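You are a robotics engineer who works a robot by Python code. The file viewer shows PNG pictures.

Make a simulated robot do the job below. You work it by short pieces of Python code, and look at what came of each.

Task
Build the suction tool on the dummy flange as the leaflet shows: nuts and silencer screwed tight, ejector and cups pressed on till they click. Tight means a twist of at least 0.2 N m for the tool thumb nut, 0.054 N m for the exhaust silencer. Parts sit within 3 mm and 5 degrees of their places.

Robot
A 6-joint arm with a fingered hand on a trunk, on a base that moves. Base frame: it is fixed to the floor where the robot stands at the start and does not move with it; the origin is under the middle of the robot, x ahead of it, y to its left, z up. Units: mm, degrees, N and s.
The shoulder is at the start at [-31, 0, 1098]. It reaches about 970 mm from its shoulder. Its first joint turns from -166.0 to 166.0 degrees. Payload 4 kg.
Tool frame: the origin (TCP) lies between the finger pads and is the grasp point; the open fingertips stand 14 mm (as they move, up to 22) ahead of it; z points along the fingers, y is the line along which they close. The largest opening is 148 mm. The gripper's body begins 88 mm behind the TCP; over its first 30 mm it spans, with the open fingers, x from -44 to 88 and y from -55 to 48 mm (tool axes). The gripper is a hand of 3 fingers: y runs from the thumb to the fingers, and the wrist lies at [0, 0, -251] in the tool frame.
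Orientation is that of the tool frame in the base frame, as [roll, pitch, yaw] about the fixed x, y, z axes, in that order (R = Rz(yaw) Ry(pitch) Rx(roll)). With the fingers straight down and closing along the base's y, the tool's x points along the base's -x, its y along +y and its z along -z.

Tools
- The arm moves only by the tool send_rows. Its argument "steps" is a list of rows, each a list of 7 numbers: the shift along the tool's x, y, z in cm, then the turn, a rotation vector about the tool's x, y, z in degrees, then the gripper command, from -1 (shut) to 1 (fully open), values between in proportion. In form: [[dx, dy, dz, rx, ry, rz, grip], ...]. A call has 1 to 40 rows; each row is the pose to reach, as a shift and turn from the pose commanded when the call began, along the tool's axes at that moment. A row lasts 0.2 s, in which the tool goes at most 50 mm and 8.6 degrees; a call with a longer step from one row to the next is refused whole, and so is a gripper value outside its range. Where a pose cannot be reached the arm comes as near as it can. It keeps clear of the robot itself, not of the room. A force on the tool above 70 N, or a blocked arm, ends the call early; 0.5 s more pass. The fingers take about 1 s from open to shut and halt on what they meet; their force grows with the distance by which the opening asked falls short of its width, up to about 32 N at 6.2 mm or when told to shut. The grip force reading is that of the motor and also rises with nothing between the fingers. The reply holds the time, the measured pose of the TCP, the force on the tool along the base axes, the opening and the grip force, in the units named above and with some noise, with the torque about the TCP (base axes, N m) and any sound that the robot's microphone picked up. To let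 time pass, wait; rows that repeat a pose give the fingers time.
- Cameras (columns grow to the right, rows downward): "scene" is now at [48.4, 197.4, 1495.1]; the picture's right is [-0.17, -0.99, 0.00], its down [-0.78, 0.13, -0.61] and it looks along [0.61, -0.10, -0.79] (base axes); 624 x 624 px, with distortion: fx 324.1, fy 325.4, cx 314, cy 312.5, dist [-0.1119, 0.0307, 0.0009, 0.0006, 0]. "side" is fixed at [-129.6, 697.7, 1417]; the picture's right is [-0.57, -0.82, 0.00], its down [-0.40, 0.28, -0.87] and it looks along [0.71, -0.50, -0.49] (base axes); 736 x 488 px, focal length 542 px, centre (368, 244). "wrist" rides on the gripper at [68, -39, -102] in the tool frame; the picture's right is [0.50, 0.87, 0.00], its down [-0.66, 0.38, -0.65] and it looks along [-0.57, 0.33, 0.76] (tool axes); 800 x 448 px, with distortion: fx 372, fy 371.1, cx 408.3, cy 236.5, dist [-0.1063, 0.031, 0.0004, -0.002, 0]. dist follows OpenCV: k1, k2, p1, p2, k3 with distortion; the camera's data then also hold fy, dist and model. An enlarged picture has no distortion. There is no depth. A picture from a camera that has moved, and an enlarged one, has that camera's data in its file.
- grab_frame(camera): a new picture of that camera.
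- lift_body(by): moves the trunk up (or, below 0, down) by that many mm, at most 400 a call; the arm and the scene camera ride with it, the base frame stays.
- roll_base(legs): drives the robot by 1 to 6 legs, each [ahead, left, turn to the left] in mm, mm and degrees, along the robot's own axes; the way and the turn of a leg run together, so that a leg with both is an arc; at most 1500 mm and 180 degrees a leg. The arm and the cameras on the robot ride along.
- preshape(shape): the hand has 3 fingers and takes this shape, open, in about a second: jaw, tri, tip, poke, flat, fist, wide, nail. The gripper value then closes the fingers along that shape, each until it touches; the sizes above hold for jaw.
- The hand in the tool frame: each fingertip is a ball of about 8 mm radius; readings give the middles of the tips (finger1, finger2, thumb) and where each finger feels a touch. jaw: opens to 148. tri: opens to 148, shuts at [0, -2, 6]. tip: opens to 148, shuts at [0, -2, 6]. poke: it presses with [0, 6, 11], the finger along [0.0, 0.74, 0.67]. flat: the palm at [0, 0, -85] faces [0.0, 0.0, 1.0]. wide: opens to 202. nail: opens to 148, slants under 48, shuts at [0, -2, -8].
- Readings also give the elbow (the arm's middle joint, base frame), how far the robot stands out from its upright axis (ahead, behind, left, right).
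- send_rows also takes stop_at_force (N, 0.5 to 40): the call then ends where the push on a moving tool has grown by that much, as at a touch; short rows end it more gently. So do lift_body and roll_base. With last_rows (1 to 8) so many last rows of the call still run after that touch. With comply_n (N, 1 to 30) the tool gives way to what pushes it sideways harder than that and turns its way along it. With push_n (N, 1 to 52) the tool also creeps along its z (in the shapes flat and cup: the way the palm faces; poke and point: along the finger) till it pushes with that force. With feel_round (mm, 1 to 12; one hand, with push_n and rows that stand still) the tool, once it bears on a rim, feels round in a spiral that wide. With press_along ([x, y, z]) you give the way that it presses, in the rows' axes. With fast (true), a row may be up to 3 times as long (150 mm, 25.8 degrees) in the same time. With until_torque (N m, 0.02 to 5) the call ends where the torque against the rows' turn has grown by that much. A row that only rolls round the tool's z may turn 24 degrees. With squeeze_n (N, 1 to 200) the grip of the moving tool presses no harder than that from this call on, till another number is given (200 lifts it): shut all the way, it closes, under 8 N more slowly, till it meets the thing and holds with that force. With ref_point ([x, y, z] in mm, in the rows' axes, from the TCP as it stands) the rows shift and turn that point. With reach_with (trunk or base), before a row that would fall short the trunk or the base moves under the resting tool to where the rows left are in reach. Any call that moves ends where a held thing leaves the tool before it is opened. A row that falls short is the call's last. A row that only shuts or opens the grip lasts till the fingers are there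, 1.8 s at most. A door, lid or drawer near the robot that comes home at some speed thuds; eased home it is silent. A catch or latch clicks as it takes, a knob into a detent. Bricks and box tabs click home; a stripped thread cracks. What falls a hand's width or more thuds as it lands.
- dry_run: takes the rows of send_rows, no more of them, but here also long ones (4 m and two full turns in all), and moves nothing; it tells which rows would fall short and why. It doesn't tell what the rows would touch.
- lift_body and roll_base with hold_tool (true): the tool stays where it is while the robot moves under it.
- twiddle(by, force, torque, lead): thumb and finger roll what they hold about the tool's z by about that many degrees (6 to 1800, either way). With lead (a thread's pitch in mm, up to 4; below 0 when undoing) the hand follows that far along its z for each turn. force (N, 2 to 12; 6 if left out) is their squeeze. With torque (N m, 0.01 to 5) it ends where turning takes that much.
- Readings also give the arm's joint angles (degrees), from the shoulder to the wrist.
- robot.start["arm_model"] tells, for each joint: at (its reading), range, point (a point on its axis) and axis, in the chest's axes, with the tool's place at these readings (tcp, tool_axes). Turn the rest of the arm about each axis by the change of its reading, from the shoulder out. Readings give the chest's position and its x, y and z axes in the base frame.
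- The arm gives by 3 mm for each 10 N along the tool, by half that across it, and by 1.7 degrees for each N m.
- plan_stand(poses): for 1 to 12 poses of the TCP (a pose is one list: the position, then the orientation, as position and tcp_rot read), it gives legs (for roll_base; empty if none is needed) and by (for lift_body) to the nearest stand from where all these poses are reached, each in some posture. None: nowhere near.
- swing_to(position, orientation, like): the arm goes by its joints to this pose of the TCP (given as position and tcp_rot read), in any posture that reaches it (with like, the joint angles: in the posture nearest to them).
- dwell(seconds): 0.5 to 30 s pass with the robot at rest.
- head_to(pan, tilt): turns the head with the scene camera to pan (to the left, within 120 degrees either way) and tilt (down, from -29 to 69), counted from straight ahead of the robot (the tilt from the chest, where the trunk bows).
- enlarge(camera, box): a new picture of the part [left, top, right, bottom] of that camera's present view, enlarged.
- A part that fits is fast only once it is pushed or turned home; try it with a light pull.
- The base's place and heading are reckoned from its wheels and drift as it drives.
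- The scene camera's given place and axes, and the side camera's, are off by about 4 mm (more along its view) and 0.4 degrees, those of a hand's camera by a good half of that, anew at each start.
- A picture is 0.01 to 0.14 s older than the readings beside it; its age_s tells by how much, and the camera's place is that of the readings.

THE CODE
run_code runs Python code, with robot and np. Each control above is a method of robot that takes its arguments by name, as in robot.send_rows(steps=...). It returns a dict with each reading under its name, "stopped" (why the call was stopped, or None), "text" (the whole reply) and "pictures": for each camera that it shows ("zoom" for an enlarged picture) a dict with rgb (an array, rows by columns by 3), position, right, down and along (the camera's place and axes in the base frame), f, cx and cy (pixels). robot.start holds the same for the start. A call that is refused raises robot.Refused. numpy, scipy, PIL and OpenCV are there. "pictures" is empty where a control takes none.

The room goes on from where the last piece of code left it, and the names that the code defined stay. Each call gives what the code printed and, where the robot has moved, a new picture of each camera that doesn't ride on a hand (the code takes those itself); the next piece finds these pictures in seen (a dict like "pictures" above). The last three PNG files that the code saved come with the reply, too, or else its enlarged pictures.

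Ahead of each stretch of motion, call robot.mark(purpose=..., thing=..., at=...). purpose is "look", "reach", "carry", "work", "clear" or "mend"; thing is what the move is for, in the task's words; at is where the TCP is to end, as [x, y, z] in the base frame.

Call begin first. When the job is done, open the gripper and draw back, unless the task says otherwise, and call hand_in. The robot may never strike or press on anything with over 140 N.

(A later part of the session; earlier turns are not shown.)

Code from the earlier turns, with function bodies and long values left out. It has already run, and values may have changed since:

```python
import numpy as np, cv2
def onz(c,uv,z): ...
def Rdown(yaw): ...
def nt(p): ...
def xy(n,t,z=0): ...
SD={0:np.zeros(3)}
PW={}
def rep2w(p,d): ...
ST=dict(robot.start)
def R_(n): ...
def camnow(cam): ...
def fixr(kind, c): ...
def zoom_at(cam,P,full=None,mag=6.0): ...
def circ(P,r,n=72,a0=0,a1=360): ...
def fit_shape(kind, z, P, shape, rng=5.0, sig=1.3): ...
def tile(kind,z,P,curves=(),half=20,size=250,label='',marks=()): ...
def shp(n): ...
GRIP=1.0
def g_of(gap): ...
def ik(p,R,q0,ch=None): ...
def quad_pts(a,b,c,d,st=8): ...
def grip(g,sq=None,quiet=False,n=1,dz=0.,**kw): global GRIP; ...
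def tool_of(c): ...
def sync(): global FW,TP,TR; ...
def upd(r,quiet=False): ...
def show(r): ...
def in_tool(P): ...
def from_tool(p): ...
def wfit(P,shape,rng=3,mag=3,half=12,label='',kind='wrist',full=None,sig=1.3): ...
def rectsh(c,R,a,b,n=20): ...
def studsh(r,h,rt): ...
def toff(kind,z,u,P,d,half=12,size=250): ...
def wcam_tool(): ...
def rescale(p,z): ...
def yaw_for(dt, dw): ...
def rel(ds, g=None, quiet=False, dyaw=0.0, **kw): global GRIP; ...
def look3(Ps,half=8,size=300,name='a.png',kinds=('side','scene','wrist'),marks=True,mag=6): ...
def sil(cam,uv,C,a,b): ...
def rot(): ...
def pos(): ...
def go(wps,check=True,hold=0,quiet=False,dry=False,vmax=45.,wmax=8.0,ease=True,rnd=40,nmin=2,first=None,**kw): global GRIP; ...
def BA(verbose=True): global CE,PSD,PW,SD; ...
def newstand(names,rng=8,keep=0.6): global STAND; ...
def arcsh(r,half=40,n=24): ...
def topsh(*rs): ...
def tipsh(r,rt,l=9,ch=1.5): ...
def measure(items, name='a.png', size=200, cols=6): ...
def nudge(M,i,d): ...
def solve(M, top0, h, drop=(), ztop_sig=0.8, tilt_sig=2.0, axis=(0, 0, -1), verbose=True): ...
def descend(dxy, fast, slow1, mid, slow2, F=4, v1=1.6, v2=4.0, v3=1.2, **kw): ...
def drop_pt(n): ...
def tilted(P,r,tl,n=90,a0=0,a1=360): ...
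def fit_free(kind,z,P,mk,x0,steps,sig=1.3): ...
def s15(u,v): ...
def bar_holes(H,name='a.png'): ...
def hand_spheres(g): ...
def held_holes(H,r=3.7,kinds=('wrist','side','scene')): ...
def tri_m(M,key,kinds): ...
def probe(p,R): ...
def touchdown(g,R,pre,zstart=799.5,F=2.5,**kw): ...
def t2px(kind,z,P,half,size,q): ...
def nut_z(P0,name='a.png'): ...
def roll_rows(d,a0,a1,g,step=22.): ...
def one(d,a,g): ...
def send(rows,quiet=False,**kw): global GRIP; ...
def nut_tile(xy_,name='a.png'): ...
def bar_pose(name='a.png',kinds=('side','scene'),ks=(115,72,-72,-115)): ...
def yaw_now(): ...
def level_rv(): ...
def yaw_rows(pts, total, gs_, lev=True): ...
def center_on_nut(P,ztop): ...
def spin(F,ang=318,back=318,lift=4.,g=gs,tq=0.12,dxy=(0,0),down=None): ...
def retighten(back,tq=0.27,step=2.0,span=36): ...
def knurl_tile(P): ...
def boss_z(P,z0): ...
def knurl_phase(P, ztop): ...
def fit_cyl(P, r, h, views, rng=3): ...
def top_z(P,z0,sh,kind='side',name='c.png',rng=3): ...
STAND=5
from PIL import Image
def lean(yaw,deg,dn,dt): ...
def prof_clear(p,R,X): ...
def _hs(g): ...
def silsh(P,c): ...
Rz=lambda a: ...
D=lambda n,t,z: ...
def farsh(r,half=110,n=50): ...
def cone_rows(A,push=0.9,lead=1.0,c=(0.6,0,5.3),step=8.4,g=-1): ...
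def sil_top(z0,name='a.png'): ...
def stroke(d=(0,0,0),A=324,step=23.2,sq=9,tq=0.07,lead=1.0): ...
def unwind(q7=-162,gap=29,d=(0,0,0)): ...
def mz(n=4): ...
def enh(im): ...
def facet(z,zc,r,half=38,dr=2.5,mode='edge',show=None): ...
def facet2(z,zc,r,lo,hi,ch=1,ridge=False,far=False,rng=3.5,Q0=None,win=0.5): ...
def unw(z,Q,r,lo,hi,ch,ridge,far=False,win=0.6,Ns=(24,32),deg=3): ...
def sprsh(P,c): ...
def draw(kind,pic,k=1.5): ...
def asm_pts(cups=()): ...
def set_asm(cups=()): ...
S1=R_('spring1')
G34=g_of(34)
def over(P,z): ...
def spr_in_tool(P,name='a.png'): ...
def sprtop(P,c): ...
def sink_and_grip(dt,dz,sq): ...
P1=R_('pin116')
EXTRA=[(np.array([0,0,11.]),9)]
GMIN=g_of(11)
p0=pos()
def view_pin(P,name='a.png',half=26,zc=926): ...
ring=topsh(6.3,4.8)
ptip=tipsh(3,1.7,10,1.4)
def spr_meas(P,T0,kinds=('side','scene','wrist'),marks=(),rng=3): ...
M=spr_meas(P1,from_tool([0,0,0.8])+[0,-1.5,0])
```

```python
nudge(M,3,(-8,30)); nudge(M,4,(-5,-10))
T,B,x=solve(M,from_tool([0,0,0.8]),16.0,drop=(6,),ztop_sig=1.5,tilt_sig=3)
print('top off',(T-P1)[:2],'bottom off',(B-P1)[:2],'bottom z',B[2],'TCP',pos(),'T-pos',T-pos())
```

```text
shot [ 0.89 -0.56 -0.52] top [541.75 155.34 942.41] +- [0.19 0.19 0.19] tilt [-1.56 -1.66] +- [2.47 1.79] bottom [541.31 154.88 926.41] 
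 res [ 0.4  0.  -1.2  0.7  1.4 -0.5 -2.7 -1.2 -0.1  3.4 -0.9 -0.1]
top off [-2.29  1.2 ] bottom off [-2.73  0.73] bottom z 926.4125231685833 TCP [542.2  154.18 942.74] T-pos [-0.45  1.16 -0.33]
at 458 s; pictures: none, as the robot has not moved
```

```python
descend((2.5,-0.9),12,21,48,52.5,F=2.5,v1=2.2,v2=5,v3=2.3)
view_pin(P1,zc=890,half=30)
```

```text
t 461.4 TCP [548.14 153.45 890.23] rot [179.97   0.09   0.01] F [-0.6, 0.1, 0.6] M [0.01, 0.0, 0.0] gap 10.8 gF 6.0
   | touch: [[4.6, 2.5, 5.2], [-5.7, 2.5, 5.0], [0.2, -8.1, 5.7]]
   | stops so far: 2
went down 52.4 of 52.5
at 461 s; pictures: scene, side, a.png
```

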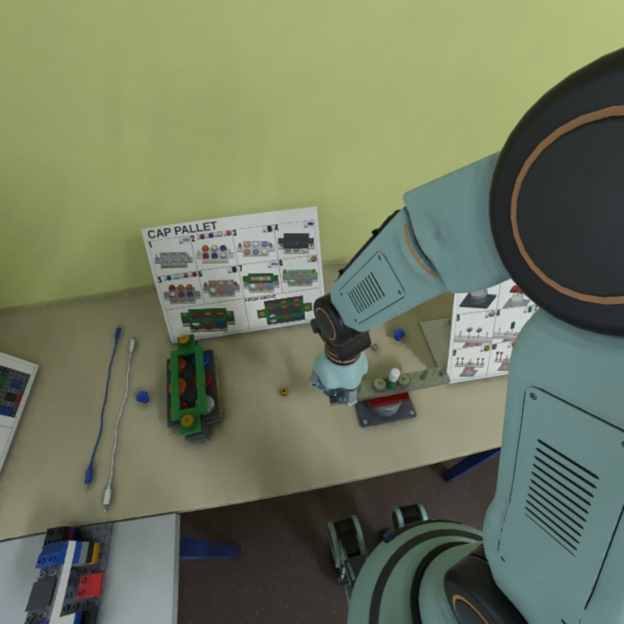

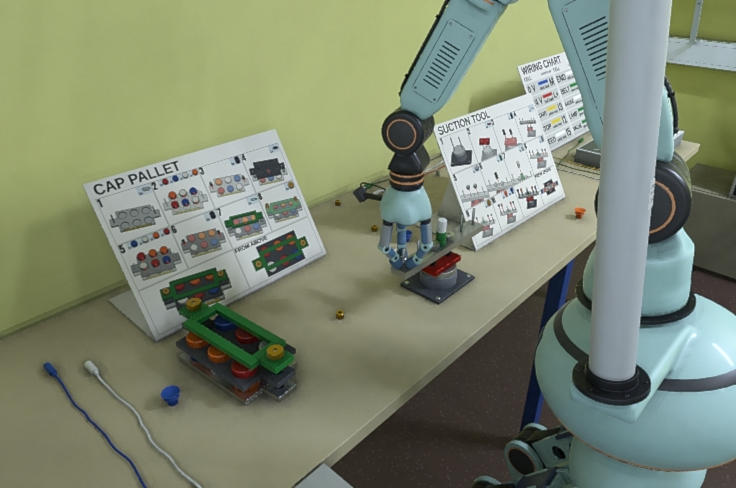

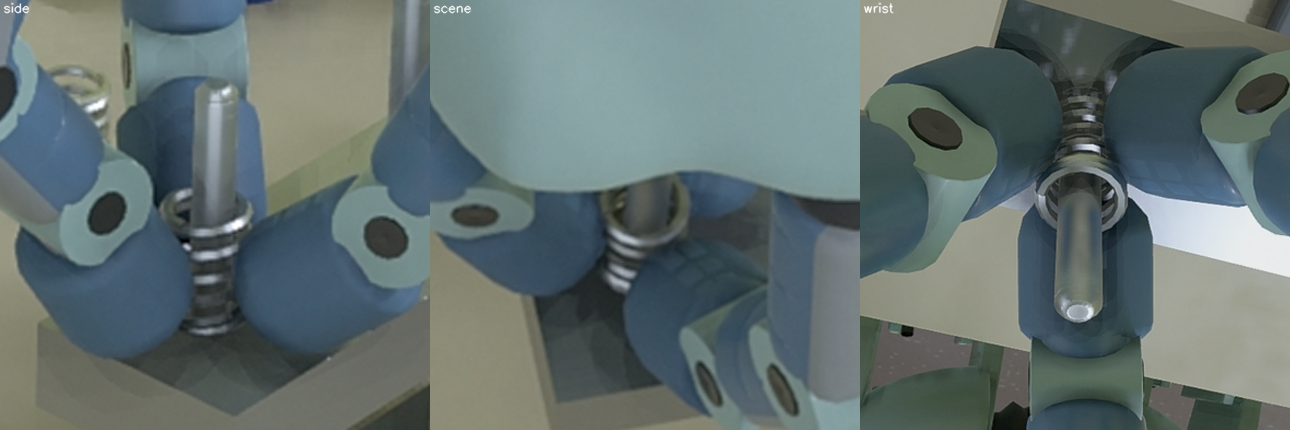

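```python
def release_up(gap,z=938,thing='spring'):
    global EXTRA,GMIN
    p0=pos(); robot.mark(purpose='clear',thing=thing,at=[float(p0[0]),float(p0[1]),float(z)]); EXTRA=[]; GMIN=-1
    return p0
S2=R_('spring2'); p0=pos(); EXTRA=[]; GMIN=-1; G24=g_of(24)
robot.mark(purpose='clear',thing='spring',at=[float(p0[0]),float(p0[1]),935.])
go([(over(p0,934),None,G24)],first=G24,check=False,vmax=25,ease=False,quiet=True)
robot.mark(purpose='reach',thing='spring',at=[float(S2[0]),float(S2[1]),796.])
go([(over(p0+D(45,-10,0),945),None,G24),(over(S2,880),Rdown(-18),G34),(over(S2,801),Rdown(-18))],rnd=50)
def spr_look(P,name='a.png',mark=None):
    # the spring as predicted from a static landmark or the reading, drawn on the wrist picture
    sh=np.zeros(3)
    if mark:
        f=wfit(R_(mark),shp(mark),rng=5,mag=3,half=18); sh=f['P']-R_(mark); print('landmark shift',sh[:2],round(f['sc'],2))
    z=zoom_at('wrist',P-[0,0,8],FW,3.5); c=fixr('wrist',z)
    u,Q,sc=fit_shape('wrist',z,P+sh,sprall,rng=3.5,sig=1.6)
    Image.fromarray(tile('wrist',z,Q-[0,0,6],sprall(Q,c),half=16,size=450)).save(name)
    print('spring seen off',(Q-P)[:2],'sc',round(sc,2),'in tool',in_tool(Q),'by reading',TR.T@(P-pos()),'by landmark',in_tool(P+sh)); return Q
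def sprall(P,c):
    d=np.array(c['position'])-P; a=np.degrees(np.arctan2(d[1],d[0]))
    return [circ(P,6.4,60,a+80,a+280),circ(P,4.75,40),circ(P-[0,0,15.6],6.4,40,a-70,a+70)]
Q=spr_look(over(S2,795.0),mark='bush2')
look3([over(P1,890)],half=30,size=400,kinds=('side','scene'),marks=False,name='b.png')
```

```text
rows 9 ik err 0.0 q end [  4.  36.   0. 106.   1.  29. 115.] {'asm': (11.7, 'hand4', 0)}
t 465.4 TCP [715.26  48.67 800.47] rot [179.86  -0.2  -18.01] F [0.4, 0.3, -0.6] M [0.0, 0.02, 0.0] gap 33.9 gF 0.0
   | stops so far: 2
landmark shift [1.5  7.61] 0.0
spring seen off [2.26 3.68] sc 0.39 in tool [ 0.18 -3.78  5.46] by reading [0.19 0.37 5.58] by landmark [-1.76 -7.28  5.44]
at 465 s; pictures: scene, side, a.png, b.png
```

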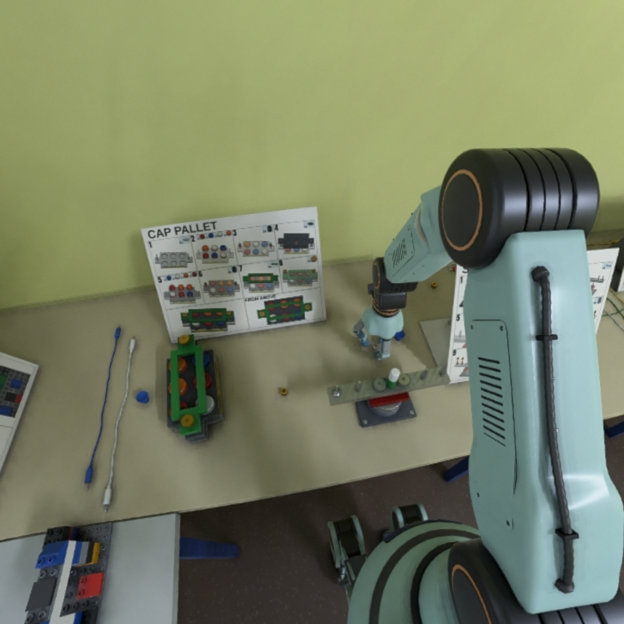

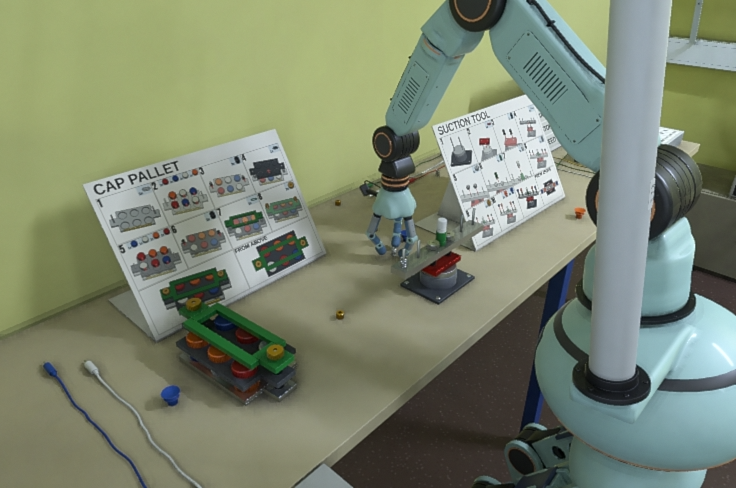

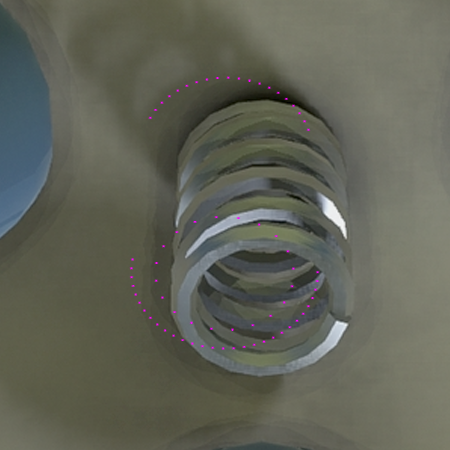

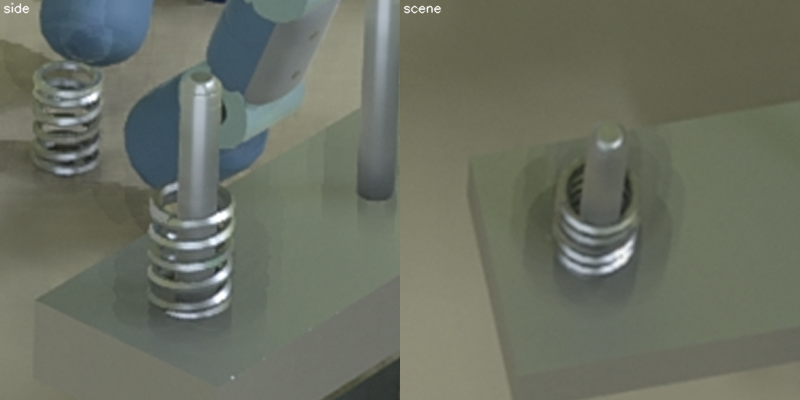

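```python
Q=spr_look(over(S2,795.0))
```

```text
spring seen off [0.68 0.66] sc 0.78 in tool [-0.38 -0.42  5.46] by reading [0.19 0.37 5.58] by landmark [-0.82  0.42  5.46]
at 465 s; pictures: a.png
```

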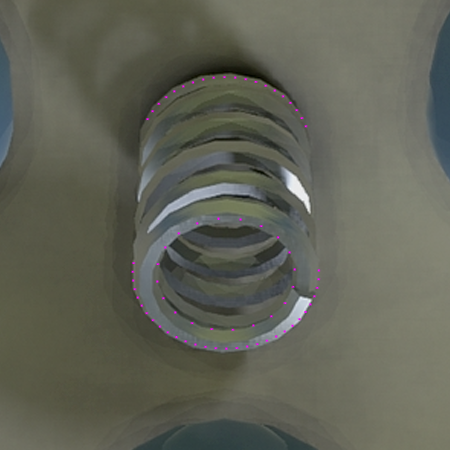

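```python
sink_and_grip((0,0),4.4,6)
assert 8<ST['finger_gap']<14
P2=R_('pin72'); robot.mark(purpose='carry',thing='spring',at=[float(P2[0]),float(P2[1]),891.])
EXTRA=[(np.array([0,0,11.]),9)]; GMIN=g_of(11); p0=pos()
go([(p0+[0,0,45],None),(over(P2+D(75,-25,0),950),None),(over(P2+D(15,-3,0),950),None),(over(P2,943),Rdown(-18))],rnd=45)
def spr_meas(P,T0,kinds=('side','scene','wrist'),marks=(),rng=3.5):
    it=[(k,'top',T0,ring,rng,11) for k in kinds]
    it.append(('wrist','pin',over(P,911),ptip,4,9))
    for n in marks: it.append(('wrist',n,R_(n),shp(n),5,18))
    M=measure(it,size=260,cols=4)
    for m in M: print(m['kind'],m['key'],(m['Q']-m['P']).round(2),round(m['sc'],2))
    return M
M=spr_meas(P2,from_tool([0,0,0.5]))
T,B,x=solve(M,from_tool([0,0,0.5]),16.0,ztop_sig=1.5); print('top off',(T-P2)[:2],'T-pos',T-pos())
view_pin(P2,name='b.png')
```

```text
t 466.3 TCP [715.05  48.36 797.16] rot [179.82  -0.31 -17.95] F [-0.4, 0.9, 0.7] M [0.0, 0.01, -0.04] gap 33.9 gF 0.1
   | stops so far: 2
t 467.9 TCP [714.97  48.37 797.14] rot [179.83  -0.32 -17.95] F [0.1, 0.6, 0.0] M [0.01, 0.01, -0.01] gap 10.2 gF 5.9
   | mean force: [0.09, -0.01, -0.04]
   | touch: [[3.5, 3.7, 5.5], [-6.8, 3.9, 5.4], [-1.1, -6.8, 5.3]]
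   | stops so far: 2
rows 8 ik err 0.0 q end [-11.   4.   0. 131.  -3.  35. 133.] {'asm': (12.2, 'hand20', 7)}
t 470.3 TCP [553.51 111.6  943.96] rot [179.96   0.36 -17.9 ] F [-0.9, -0.5, 0.0] M [-0.02, 0.0, -0.03] gap 10.1 gF 6.2
   | touch: [[4.4, 3.8, 6.5], [-6.5, 3.9, 5.0], [-0.4, -5.9, 5.1]]
   | stops so far: 2
side top [-4.9   3.19  0.  ] 0.85
scene top [-2.69  1.14  0.  ] 0.68
wrist top [-2.29  1.21  0.  ] 0.7
wrist pin [-0.38 -0.13  0.  ] 0.79
shot [ 0.11 -0.01 -0.62] top [551.05 112.71 942.33] +- [0.22 0.14 0.42] tilt [ 0. -0.] +- [2. 2.] bottom [551.05 112.71 926.33] 
 res [ 0.  -3.3 -0.7  2.1  0.4 -0.6 -0.4  0.4]
top off [-2.54  1.59] T-pos [-2.66  1.26 -1.  ]
at 470 s; pictures: scene, side, a.png, b.png
```

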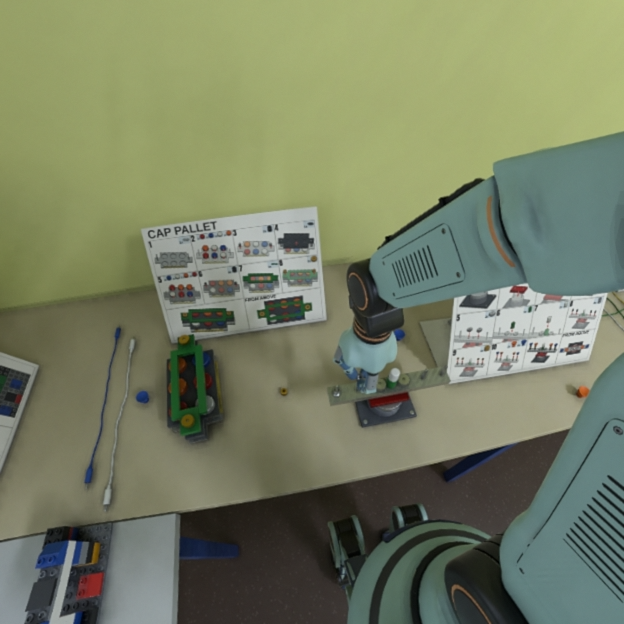

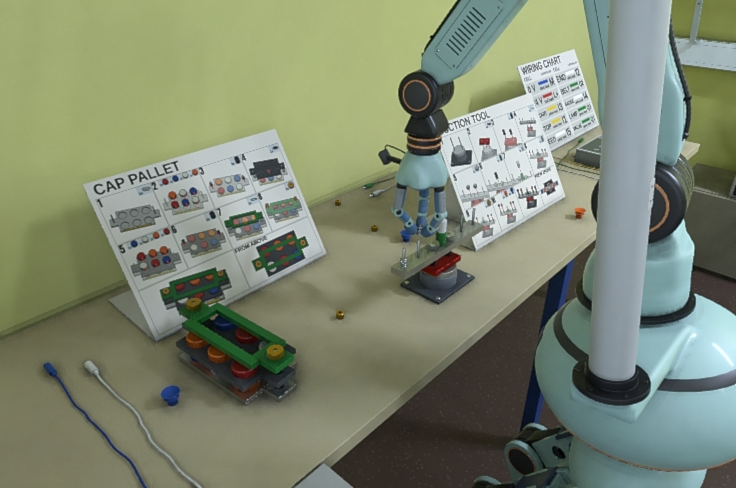

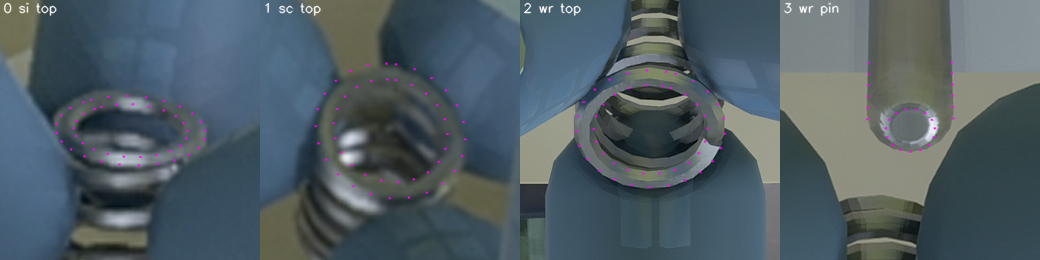

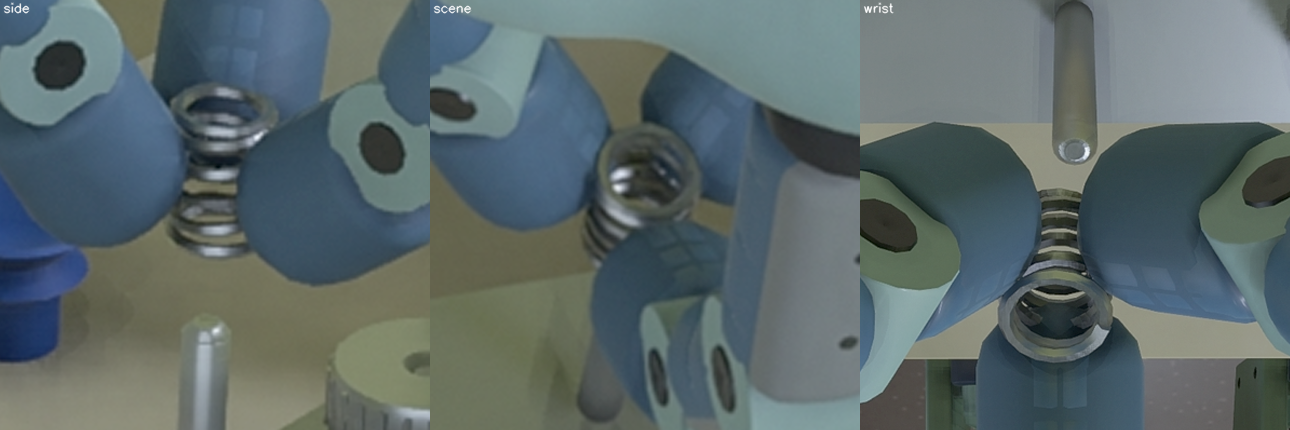

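```python
descend((2.6,-1.2),12,21,48,52.3,F=2.5,v1=2.2,v2=5,v3=2.3)
view_pin(P2,zc=890,half=36)
```

```text
t 474.0 TCP [557.13 111.41 891.77] rot [179.98   0.47 -17.92] F [0.5, 0.2, 0.1] M [-0.01, 0.01, -0.01] gap 9.6 gF 5.3
   | touch: [[4.1, 3.8, 5.4], [-7.4, 4.1, 5.7], [-1.0, -6.1, 5.9]]
   | stops so far: 2
went down 51.2 of 52.3
at 474 s; pictures: scene, side, a.png
```

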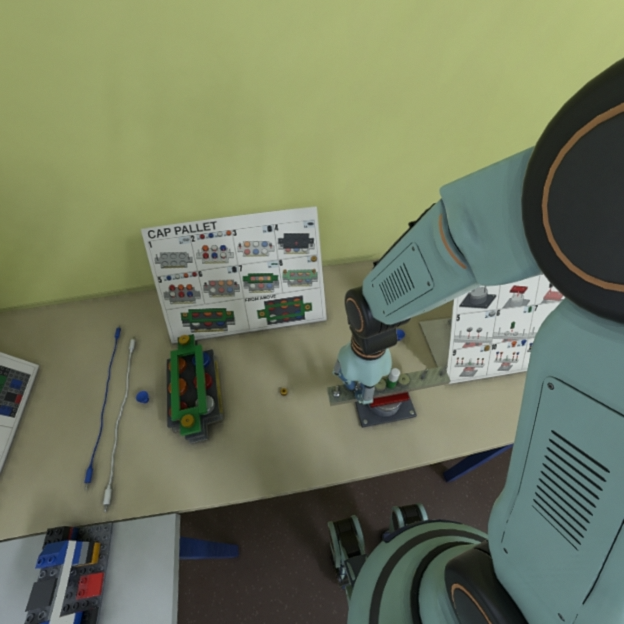

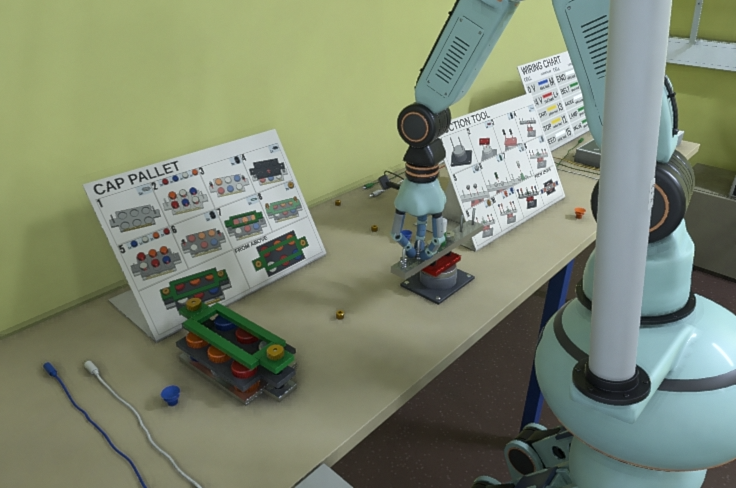

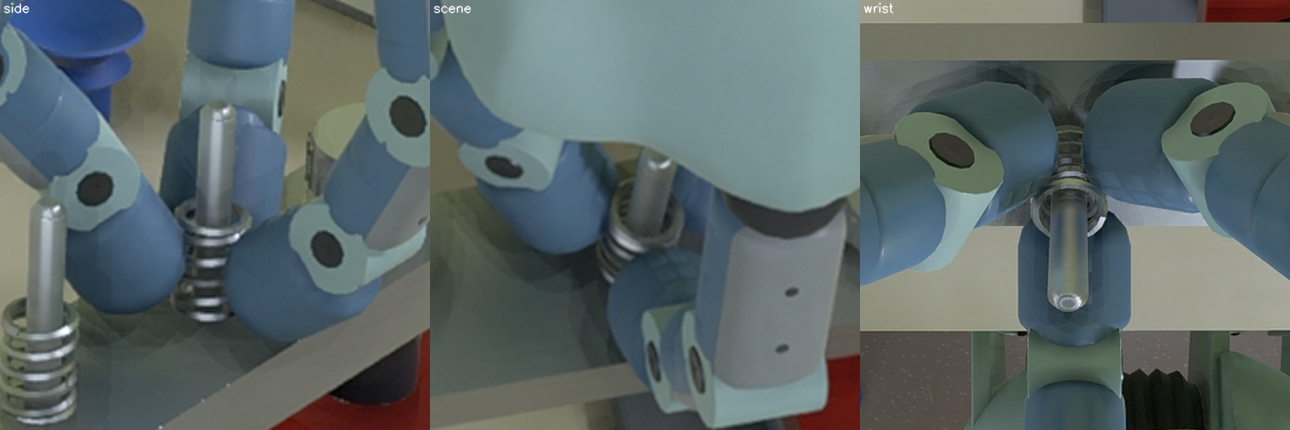

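```python
def as_if(n,t,h):
    # maps a point and a turn for a stand (n,t,heading) to the present stand
    x,y,hd=ST['robot x, y, heading']; c=xy(n,t,0); Rr=Rz(hd-h)
    return (lambda P:np.r_[x,y,0]+Rr@(np.array(P)-np.r_[c[:2],0])),Rr
f,Rr=as_if(322,-795,31.5)
S3=R_('spring3'); S4=R_('spring4'); P4=R_('pin-116'); P3=R_('pin-72')
seq=[(xy(600,-640,1110),90),(xy(870,-560,1100),140),(over(S3,950),150),(over(S3,796),150),(over(S3,1000),150),(xy(800,-480,1115),170),(xy(640,-290,1100),200),(over(P4,990),215),(over(P4,890),215),(over(P4,1000),215),(xy(600,-450,1100),190),(xy(800,-720,1050),160),(over(S4,796),150)]
path=[(pos()+[0,0,200],Rdown(40),GRIP)]+[(f(p),Rr@Rdown(y),GRIP) for p,y in seq]
R0=rot(); rows=[]; prev=yaw_now()
ys=[40]+[y+11.6-31.5 for p,y in seq]
for (p,R,g),y in zip(path,ys): rows.append([*map(float,R0.T@(p-pos())/10),0,0,float(-(y-yaw_now())),g])
print(robot.dry_run(steps=rows[:8])['text'].split('\n')[0]); print(robot.dry_run(steps=rows)['text'].split('\n')[0])
q=np.array(ST['joint angles'])
for p,R,g in path: q,e,_=ik(p,R,q); print(q.round(0),round(e,1))
```

```text
every row is in reach
every row is in reach
[-11.  -9.   0. 119.  -2.  62.  74.] 0.0
[-10. -11.   0. 118.  -2.  65.  42.] 0.0
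[ -4.  34.   0.  53.  -1.  84. -15.] 0.0
[ -3.  51.   0.  45.  -1.  75. -25.] 0.0
[ -3.  62.   0.  49.  -1.  61. -25.] 0.0
[ -3.  49.   0.  40.  -1.  82. -25.] 0.0
[-14.  29.   0.  60.  -2.  83. -34.] 0.0
[-39.  35.   0.  55.  -6.  84. -40.] 0.0
[-48.  50.   0.  46.  -7.  78. -45.] 0.0
[-47.  55.   0.  53.  -7.  66. -44.] 0.0
[-48.  50.   0.  45.  -7.  80. -45.] 0.0
[-32.   8.   0.  97.  -5.  68. -35.] 0.0
[ 11.  16.   0.  92.   2.  63. -50.] 0.0
[ 11.  46.   0.  84.   2.  41. -41.] 0.0
at 474 s; pictures: scene, side
```

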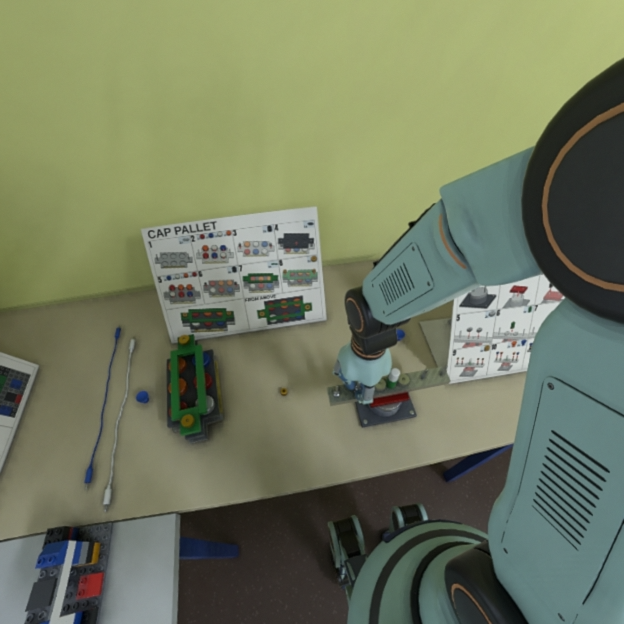

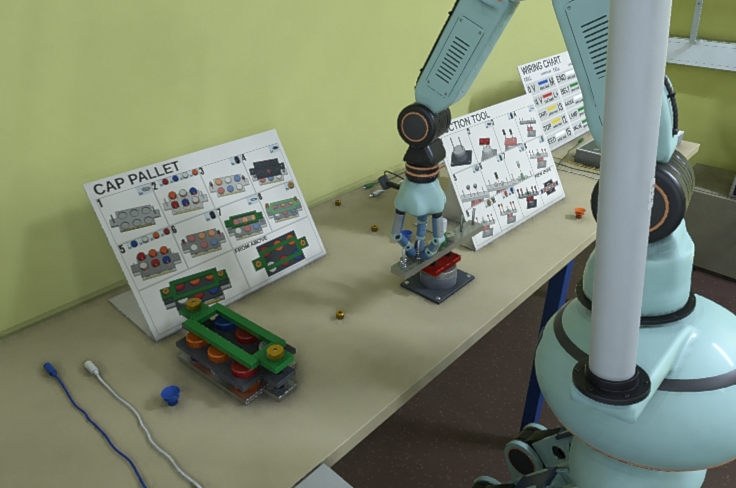

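```python
p0=pos(); EXTRA=[]; GMIN=-1; G20=g_of(21)
robot.mark(purpose='clear',thing='spring',at=[float(p0[0]),float(p0[1]),1100.])
go([(over(p0,945),None,G20),(over(p0+D(10,0,0),1100),Rdown(28),G34)],first=G20,check=False,vmax=36,rnd=15,quiet=False)
look3([over(P2,890)],half=36,size=400,kinds=('side','scene'),marks=False,name='b.png')
def legs_to(stops):
    x,y,hd=ST['robot x, y, heading']; out=[]
    for n,t,h in stops:
        q=xy(n,t)[:2]; d=q-[x,y]; th=np.radians(h-hd); a=np.radians(hd)+th/2
        v=np.array([[np.cos(a),np.sin(a)],[-np.sin(a),np.cos(a)]])@d/np.sinc(th/2/np.pi)
        out.append([float(v[0]),float(v[1]),float(h-hd)]); x,y,hd=q[0],q[1],h
    return out
robot.mark(purpose='reach',thing='spring',at=[float(S3[0]),float(S3[1]),796.])
L=legs_to([(112,-560,11.6),(322,-797,31.5)]); print(L)
r=robot.roll_base(legs=L); upd(r); print(ST['robot x, y, heading'],nt(np.r_[ST['robot x, y, heading'][:2],0]))
```

```text
t 477.2 TCP [ 565.65  112.37 1097.5 ] rot [179.9   -0.31  27.93] F [-0.6, 0.1, -0.4] M [0.01, -0.06, 0.0] gap 34.2 gF 0.1
   | stops so far: 2
[[-139.7159730845546, -497.1251260503256, -0.20000000000000107], [166.25382970684188, -271.3719587435596, 19.9]]
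t 484.9 TCP [ 718.16 -475.7  1098.47] rot [179.86  -0.28  48.41] F [0.0, 0.0, 0.0] M [0.03, -0.01, 0.01] gap 34.2 gF 0.1
   | stops so far: 2
[475.0, -701.8, 32.3] [ 325.55 -782.41    0.  ]
at 485 s; pictures: scene, side, b.png
```

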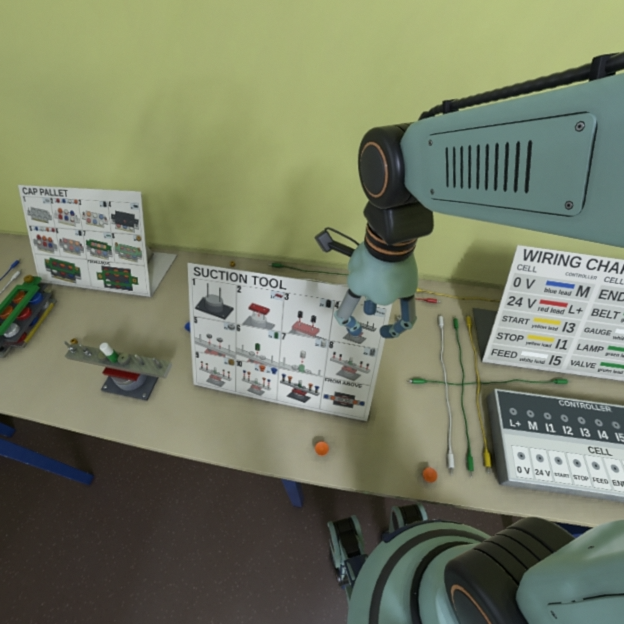

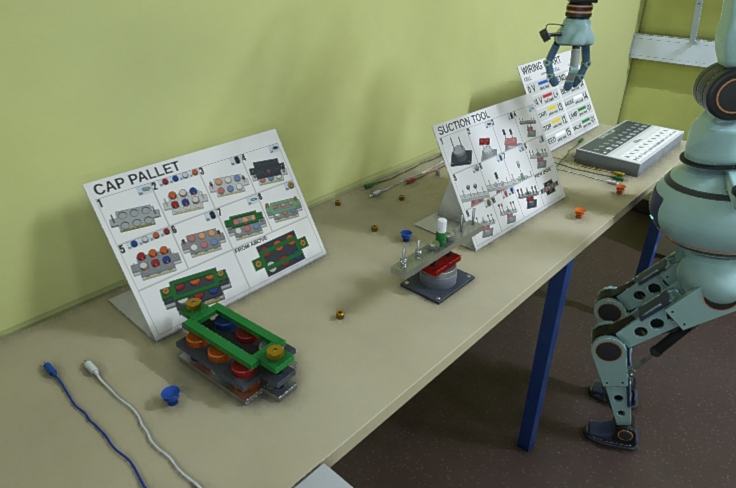

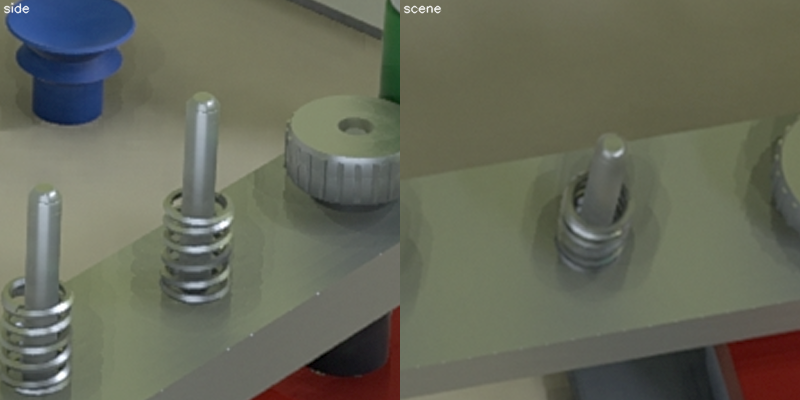

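```python
newstand(['or1','or2','bush3','screwFL','screwFR','bush1'],rng=14)
print(SD[STAND])
Image.fromarray(FW['rgb']).save('b.png')
S3=R_('spring3'); S4=R_('spring4')
look3([S4-[0,0,8]],half=40,size=400,kinds=('scene',),marks=True)
```

```text
or1 [-0.59  8.84] 1.05 True; or2 [0.35 8.57] 0.91 True; bush3 [-2.97 11.1 ] 1.09 True; screwFL [-3.31  8.42] 1.12 True; screwFR [-2.86  8.57] 1.01 True; bush1 [-4.19  8.57] 1.02 True; 
rms mm 0.25 stand [  3.06 -11.28  -0.28]
scene [-0.3   0.04  0.41 -0.32 -0.01 -0.1 ] +- [1.1  0.8  1.74 0.03 0.07 0.09]
side [ 0.22  3.34 -0.6   0.14  0.23  0.03] +- [1.97 0.83 2.46 0.03 0.1  0.06]
wrist [-0.61 -0.24 -1.08  0.25 -0.06  0.  ] +- [0.7  0.73 0.91 0.06 0.09 0.1 ]
  worst scene 0 T capleaf FL [2.06 0.49]
  worst scene 0 or2 [ 1.5  -1.38]
  worst wrist 0 spring1 [-0.18  1.03]
[  3.06 -11.28  -0.28]
at 485 s; pictures: c.png, b.png, a.png
```

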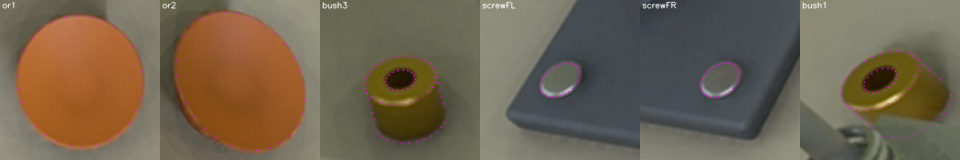

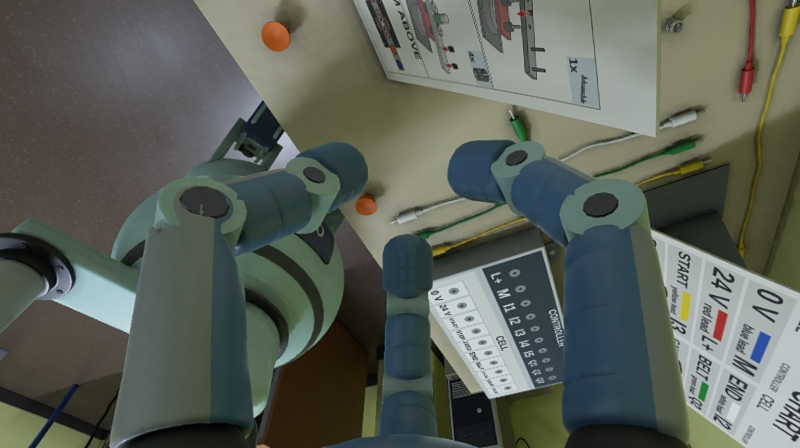

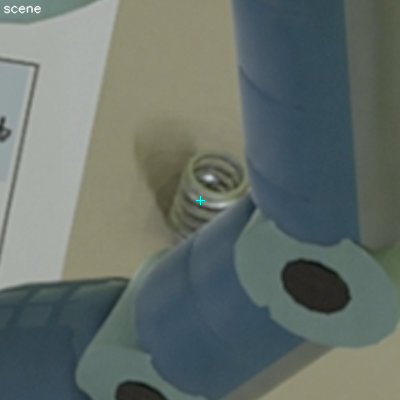

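```python
robot.mark(purpose='reach',thing='spring',at=[float(S3[0]),float(S3[1]),796.])
wps=[(xy(900,-545,1100),Rdown(115),G34),(over(S3,950),Rdown(148)),(over(S3,838),Rdown(150))]
go(wps,rnd=110)
Image.fromarray(FW['rgb']).save('b.png')
Q=spr_look(over(S3,795.0))
```

```text
rows 17 ik err 0.0 q end [ -2.  57.   0.  51.  -0.  62. -26.] {'sucleaf': (33.4, 'hand0', 2), 'wall': (49.3, 'hand6', 16)}
t 488.6 TCP [1010.79 -334.21  837.85] rot [179.74   0.23 150.  ] F [-0.6, -0.4, 0.4] M [-0.02, 0.02, 0.0] gap 34.3 gF 0.0
   | stops so far: 2
spring seen off [ 2.88 -1.57] sc 0.57 in tool [-3.45 -0.37 42.86] by reading [ 0.7  -0.44 42.22] by landmark [-0.18 -0.45 42.85]
at 489 s; pictures: scene, side, b.png, a.png
```

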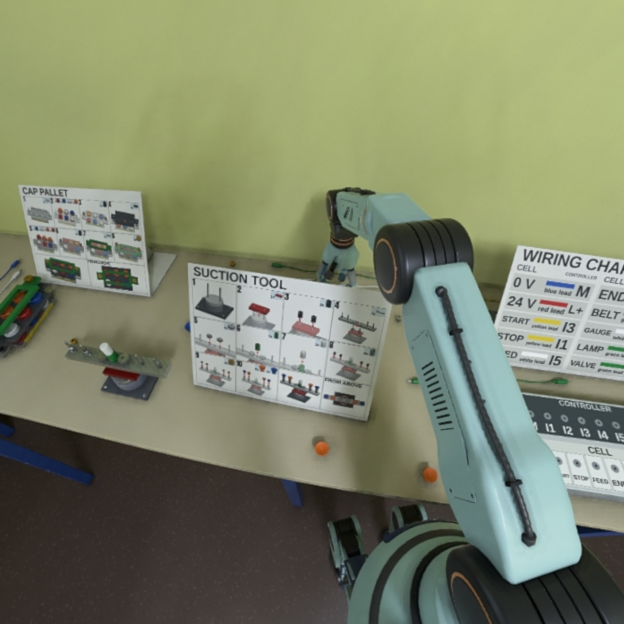

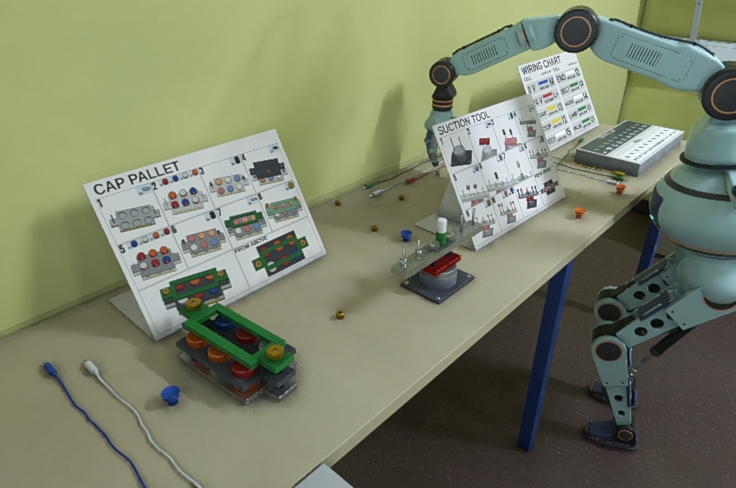

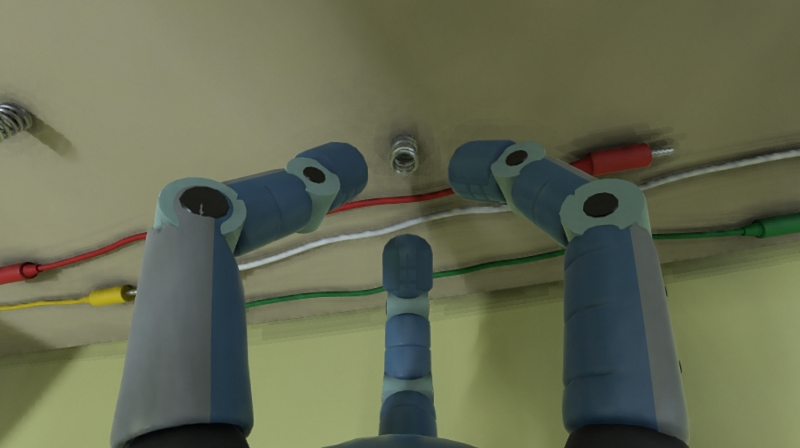

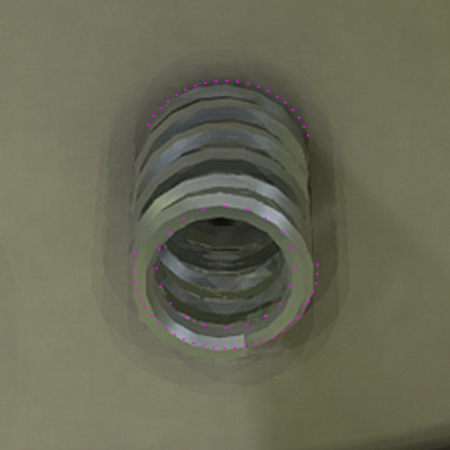

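```python
c=fixr('wrist',FW); S3=Q+TR@np.array([0.6,-0.1,0])
for u in((345,207),(375,202),(404,199),(440,194)):
    P=onz(c,np.array(u,float),780.6); d=P-Q; print(u,d.round(1),np.hypot(*d[:2]).round(1),np.degrees(np.arctan2(d[1],d[0])).round(0))
print(S3,pos(),TP)
S4=R_('spring4'); fs=camnow('scene'); z=zoom_at('scene',S4,fs,6); u,Q4,sc=fit_shape('scene',z,over(S4,795),sprall,rng=4); print(Q4-S4,sc)
Image.fromarray(tile('scene',z,Q4-[0,0,6],sprall(Q4,fixr('scene',z)),half=16,size=400)).save('a.png')
```

```text
(345, 207) [ 35.9 -32.1 -14.4] 48.2 -42.0
(375, 202) [ 32.7 -15.9 -14.4] 36.4 -26.0
(404, 199) [ 30.8  -0.6 -14.4] 30.8 -1.0
(440, 194) [ 27.6  18.1 -14.4] 33.0 33.0
[1013.27 -335.96  795.  ] [1011.54 -334.65  837.23] [1010.79 -334.21  837.85]
[ 2.16 -1.58 -2.  ] 0.6879086879172439
at 489 s; pictures: a.png
```

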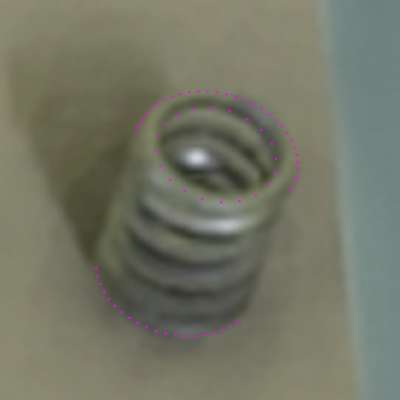

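```python
PW['spring4']=rep2w(Q4,SD[STAND]); PW['spring3']=rep2w(S3,SD[STAND])
go([(over(S3,815),Rdown(205),g_of(32)),(over(S3,801),Rdown(212))],rnd=8,vmax=14)
Q=spr_look(over(S3,795.0)); Image.fromarray(FW['rgb']).save('b.png')
```

```text
rows 10 ik err 0.0 q end [ -2.  61.   0.  50.  -0.  60. -88.] {'wall': (47.9, 'hand6', 1)}
t 491.1 TCP [1013.07 -335.77  802.41] rot [ 179.65   -0.11 -147.87] F [-0.3, 0.1, -0.2] M [-0.02, 0.01, -0.02] gap 33.2 gF 0.2
   | stops so far: 2
spring seen off [2.53 0.47] sc 0.76 in tool [-2.48 -1.25  7.4 ] by reading [-0.24 -0.68  6.8 ] by landmark [-0.08 -0.31  7.41]
at 491 s; pictures: scene, side, a.png, b.png
```

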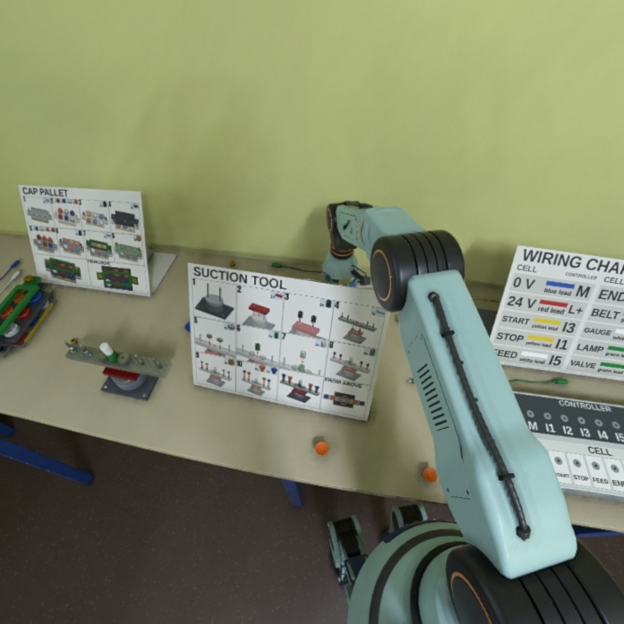

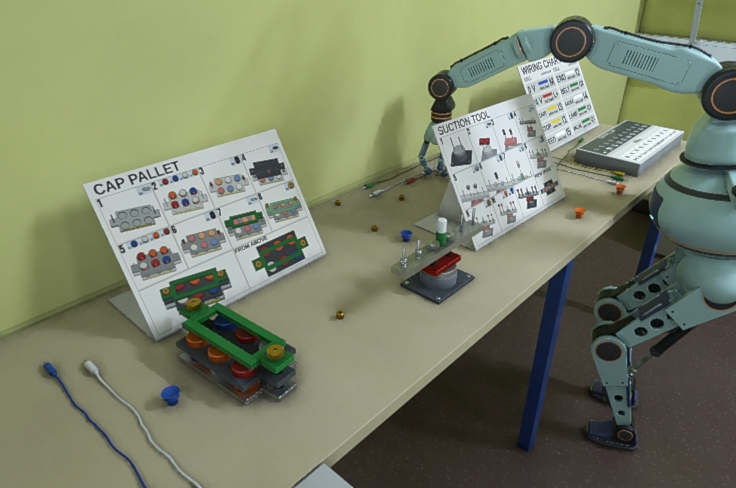

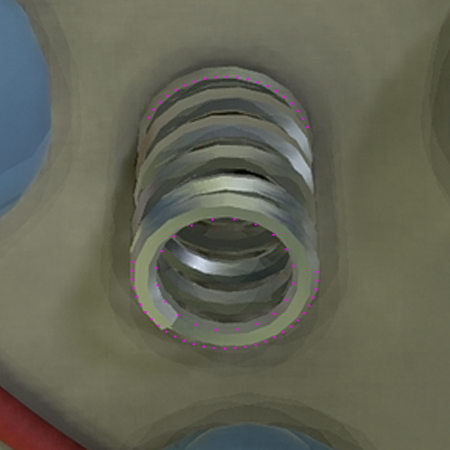

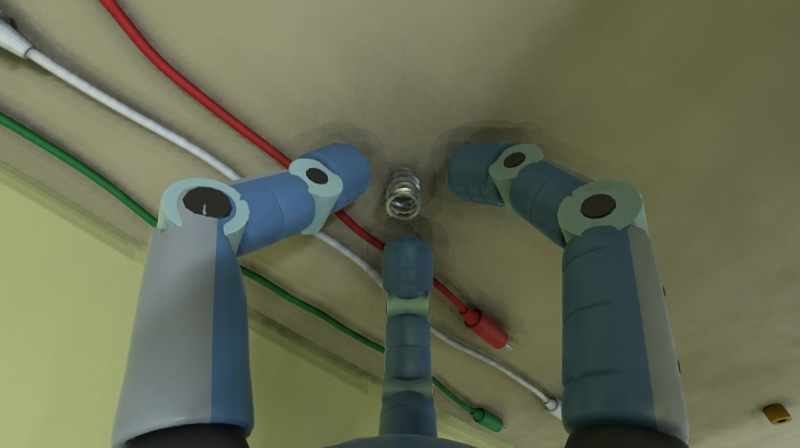

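```python
sink_and_grip((-1.6,-1.1),5.6,6)
print(ST['fingertips'])
look3([over(S3,790)],half=22,size=450,kinds=('wrist',),marks=False)
P4=R_('pin-116'); print(nt(P4))
EXTRA=[(np.array([0,0,11.]),9)]; GMIN=g_of(11); p0=pos()
wps=[(over(p0,960),None),(xy(870,-480,1112),None),(xy(640,-265,1112),None),(over(P4,1030),Rdown(215)),(over(P4,944),Rdown(215))]
go(wps,rnd=90,dry=True)
```

```text
t 492.1 TCP [1015.71 -334.44  796.32] rot [ 179.69   -0.08 -147.93] F [0.0, 0.1, -0.4] M [-0.02, -0.03, 0.0] gap 33.2 gF 0.1
   | stops so far: 2
t 493.6 TCP [1015.59 -334.46  796.2 ] rot [ 179.69   -0.09 -147.93] F [0.5, 0.2, 0.1] M [-0.01, 0.03, 0.03] gap 10.9 gF 5.6
   | mean force: [-0.18, -0.24, 0.02]
   | touch: [[4.3, 2.7, 6.1], [-7.2, 3.2, 4.7], [-1.7, -7.2, 4.9]]
   | stops so far: 2
[[10.0, 7.1, 4.4], [-11.7, 6.8, 4.9], [-0.1, -12.2, 4.7]]
[ 567.56 -180.54  872.03]
rows 21 ik err 0.0 q end [-47.  50.   0.  54.  -7.  70. -44.] {'sucleaf': (45.6, 'hand20', 11), 'asm': (13.2, 'hand20', 20), 'wall': (50.3, 'hand17', 1)}
every row is in reach
at 494 s; pictures: scene, side, a.png
```

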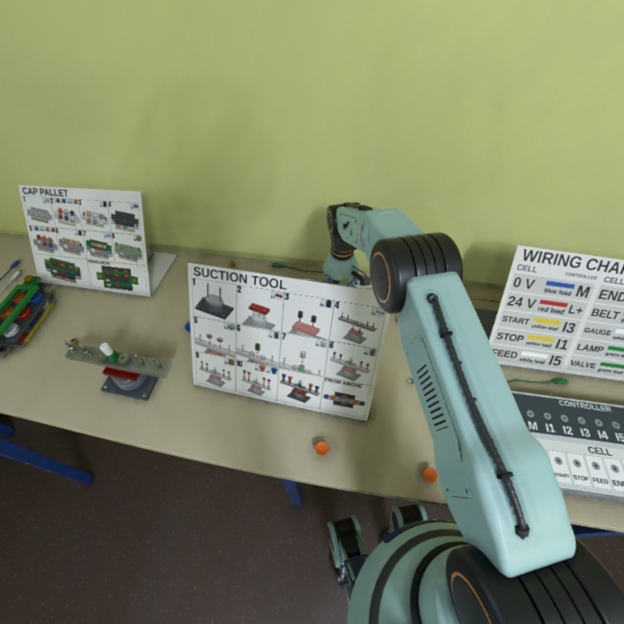

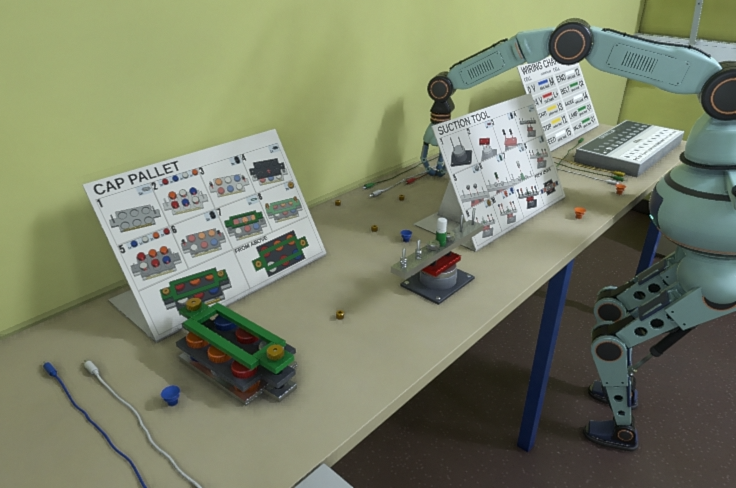

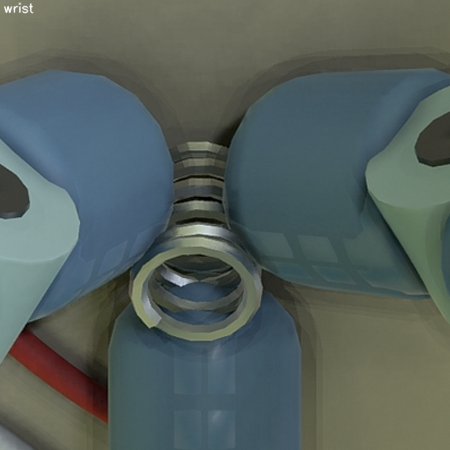

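```python
robot.mark(purpose='carry',thing='spring',at=[float(P4[0]),float(P4[1]),891.])
go(wps,rnd=90)
M=spr_meas(P4,from_tool([-0.5,0,0.5]))
view_pin(P4,name='b.png')
f=wfit(over(P4,911),ptip,rng=3,mag=6,kind='side',full=camnow('side'),half=9); print('side pin',f['P']-over(P4,911),f['sc'])
Image.fromarray(f['tile']).save('c.png')
```

```text
rows 21 ik err 0.0 q end [-47.  50.   0.  54.  -7.  70. -44.] {'sucleaf': (45.6, 'hand20', 11), 'asm': (13.2, 'hand20', 20), 'wall': (50.3, 'hand17', 1)}
t 498.3 TCP [592.46 -62.19 943.91] rot [ 179.97    0.07 -145.27] F [0.8, -0.2, 0.2] M [0.02, -0.02, 0.03] gap 10.8 gF 6.2
   | touch: [[3.5, 1.7, 6.2], [-7.7, 2.9, 5.2], [-1.4, -6.8, 5.4]]
   | stops so far: 2
side top [-0.89 -0.03  0.  ] 1.14
scene top [-1.22 -3.82  0.  ] 0.68
wrist top [1.83 0.82 0.  ] 0.61
wrist pin [2.26 1.59 0.  ] 0.5
side pin [-0.59 -0.01  0.  ] 1.1611053482959133
at 498 s; pictures: scene, side, a.png, b.png, c.png
```

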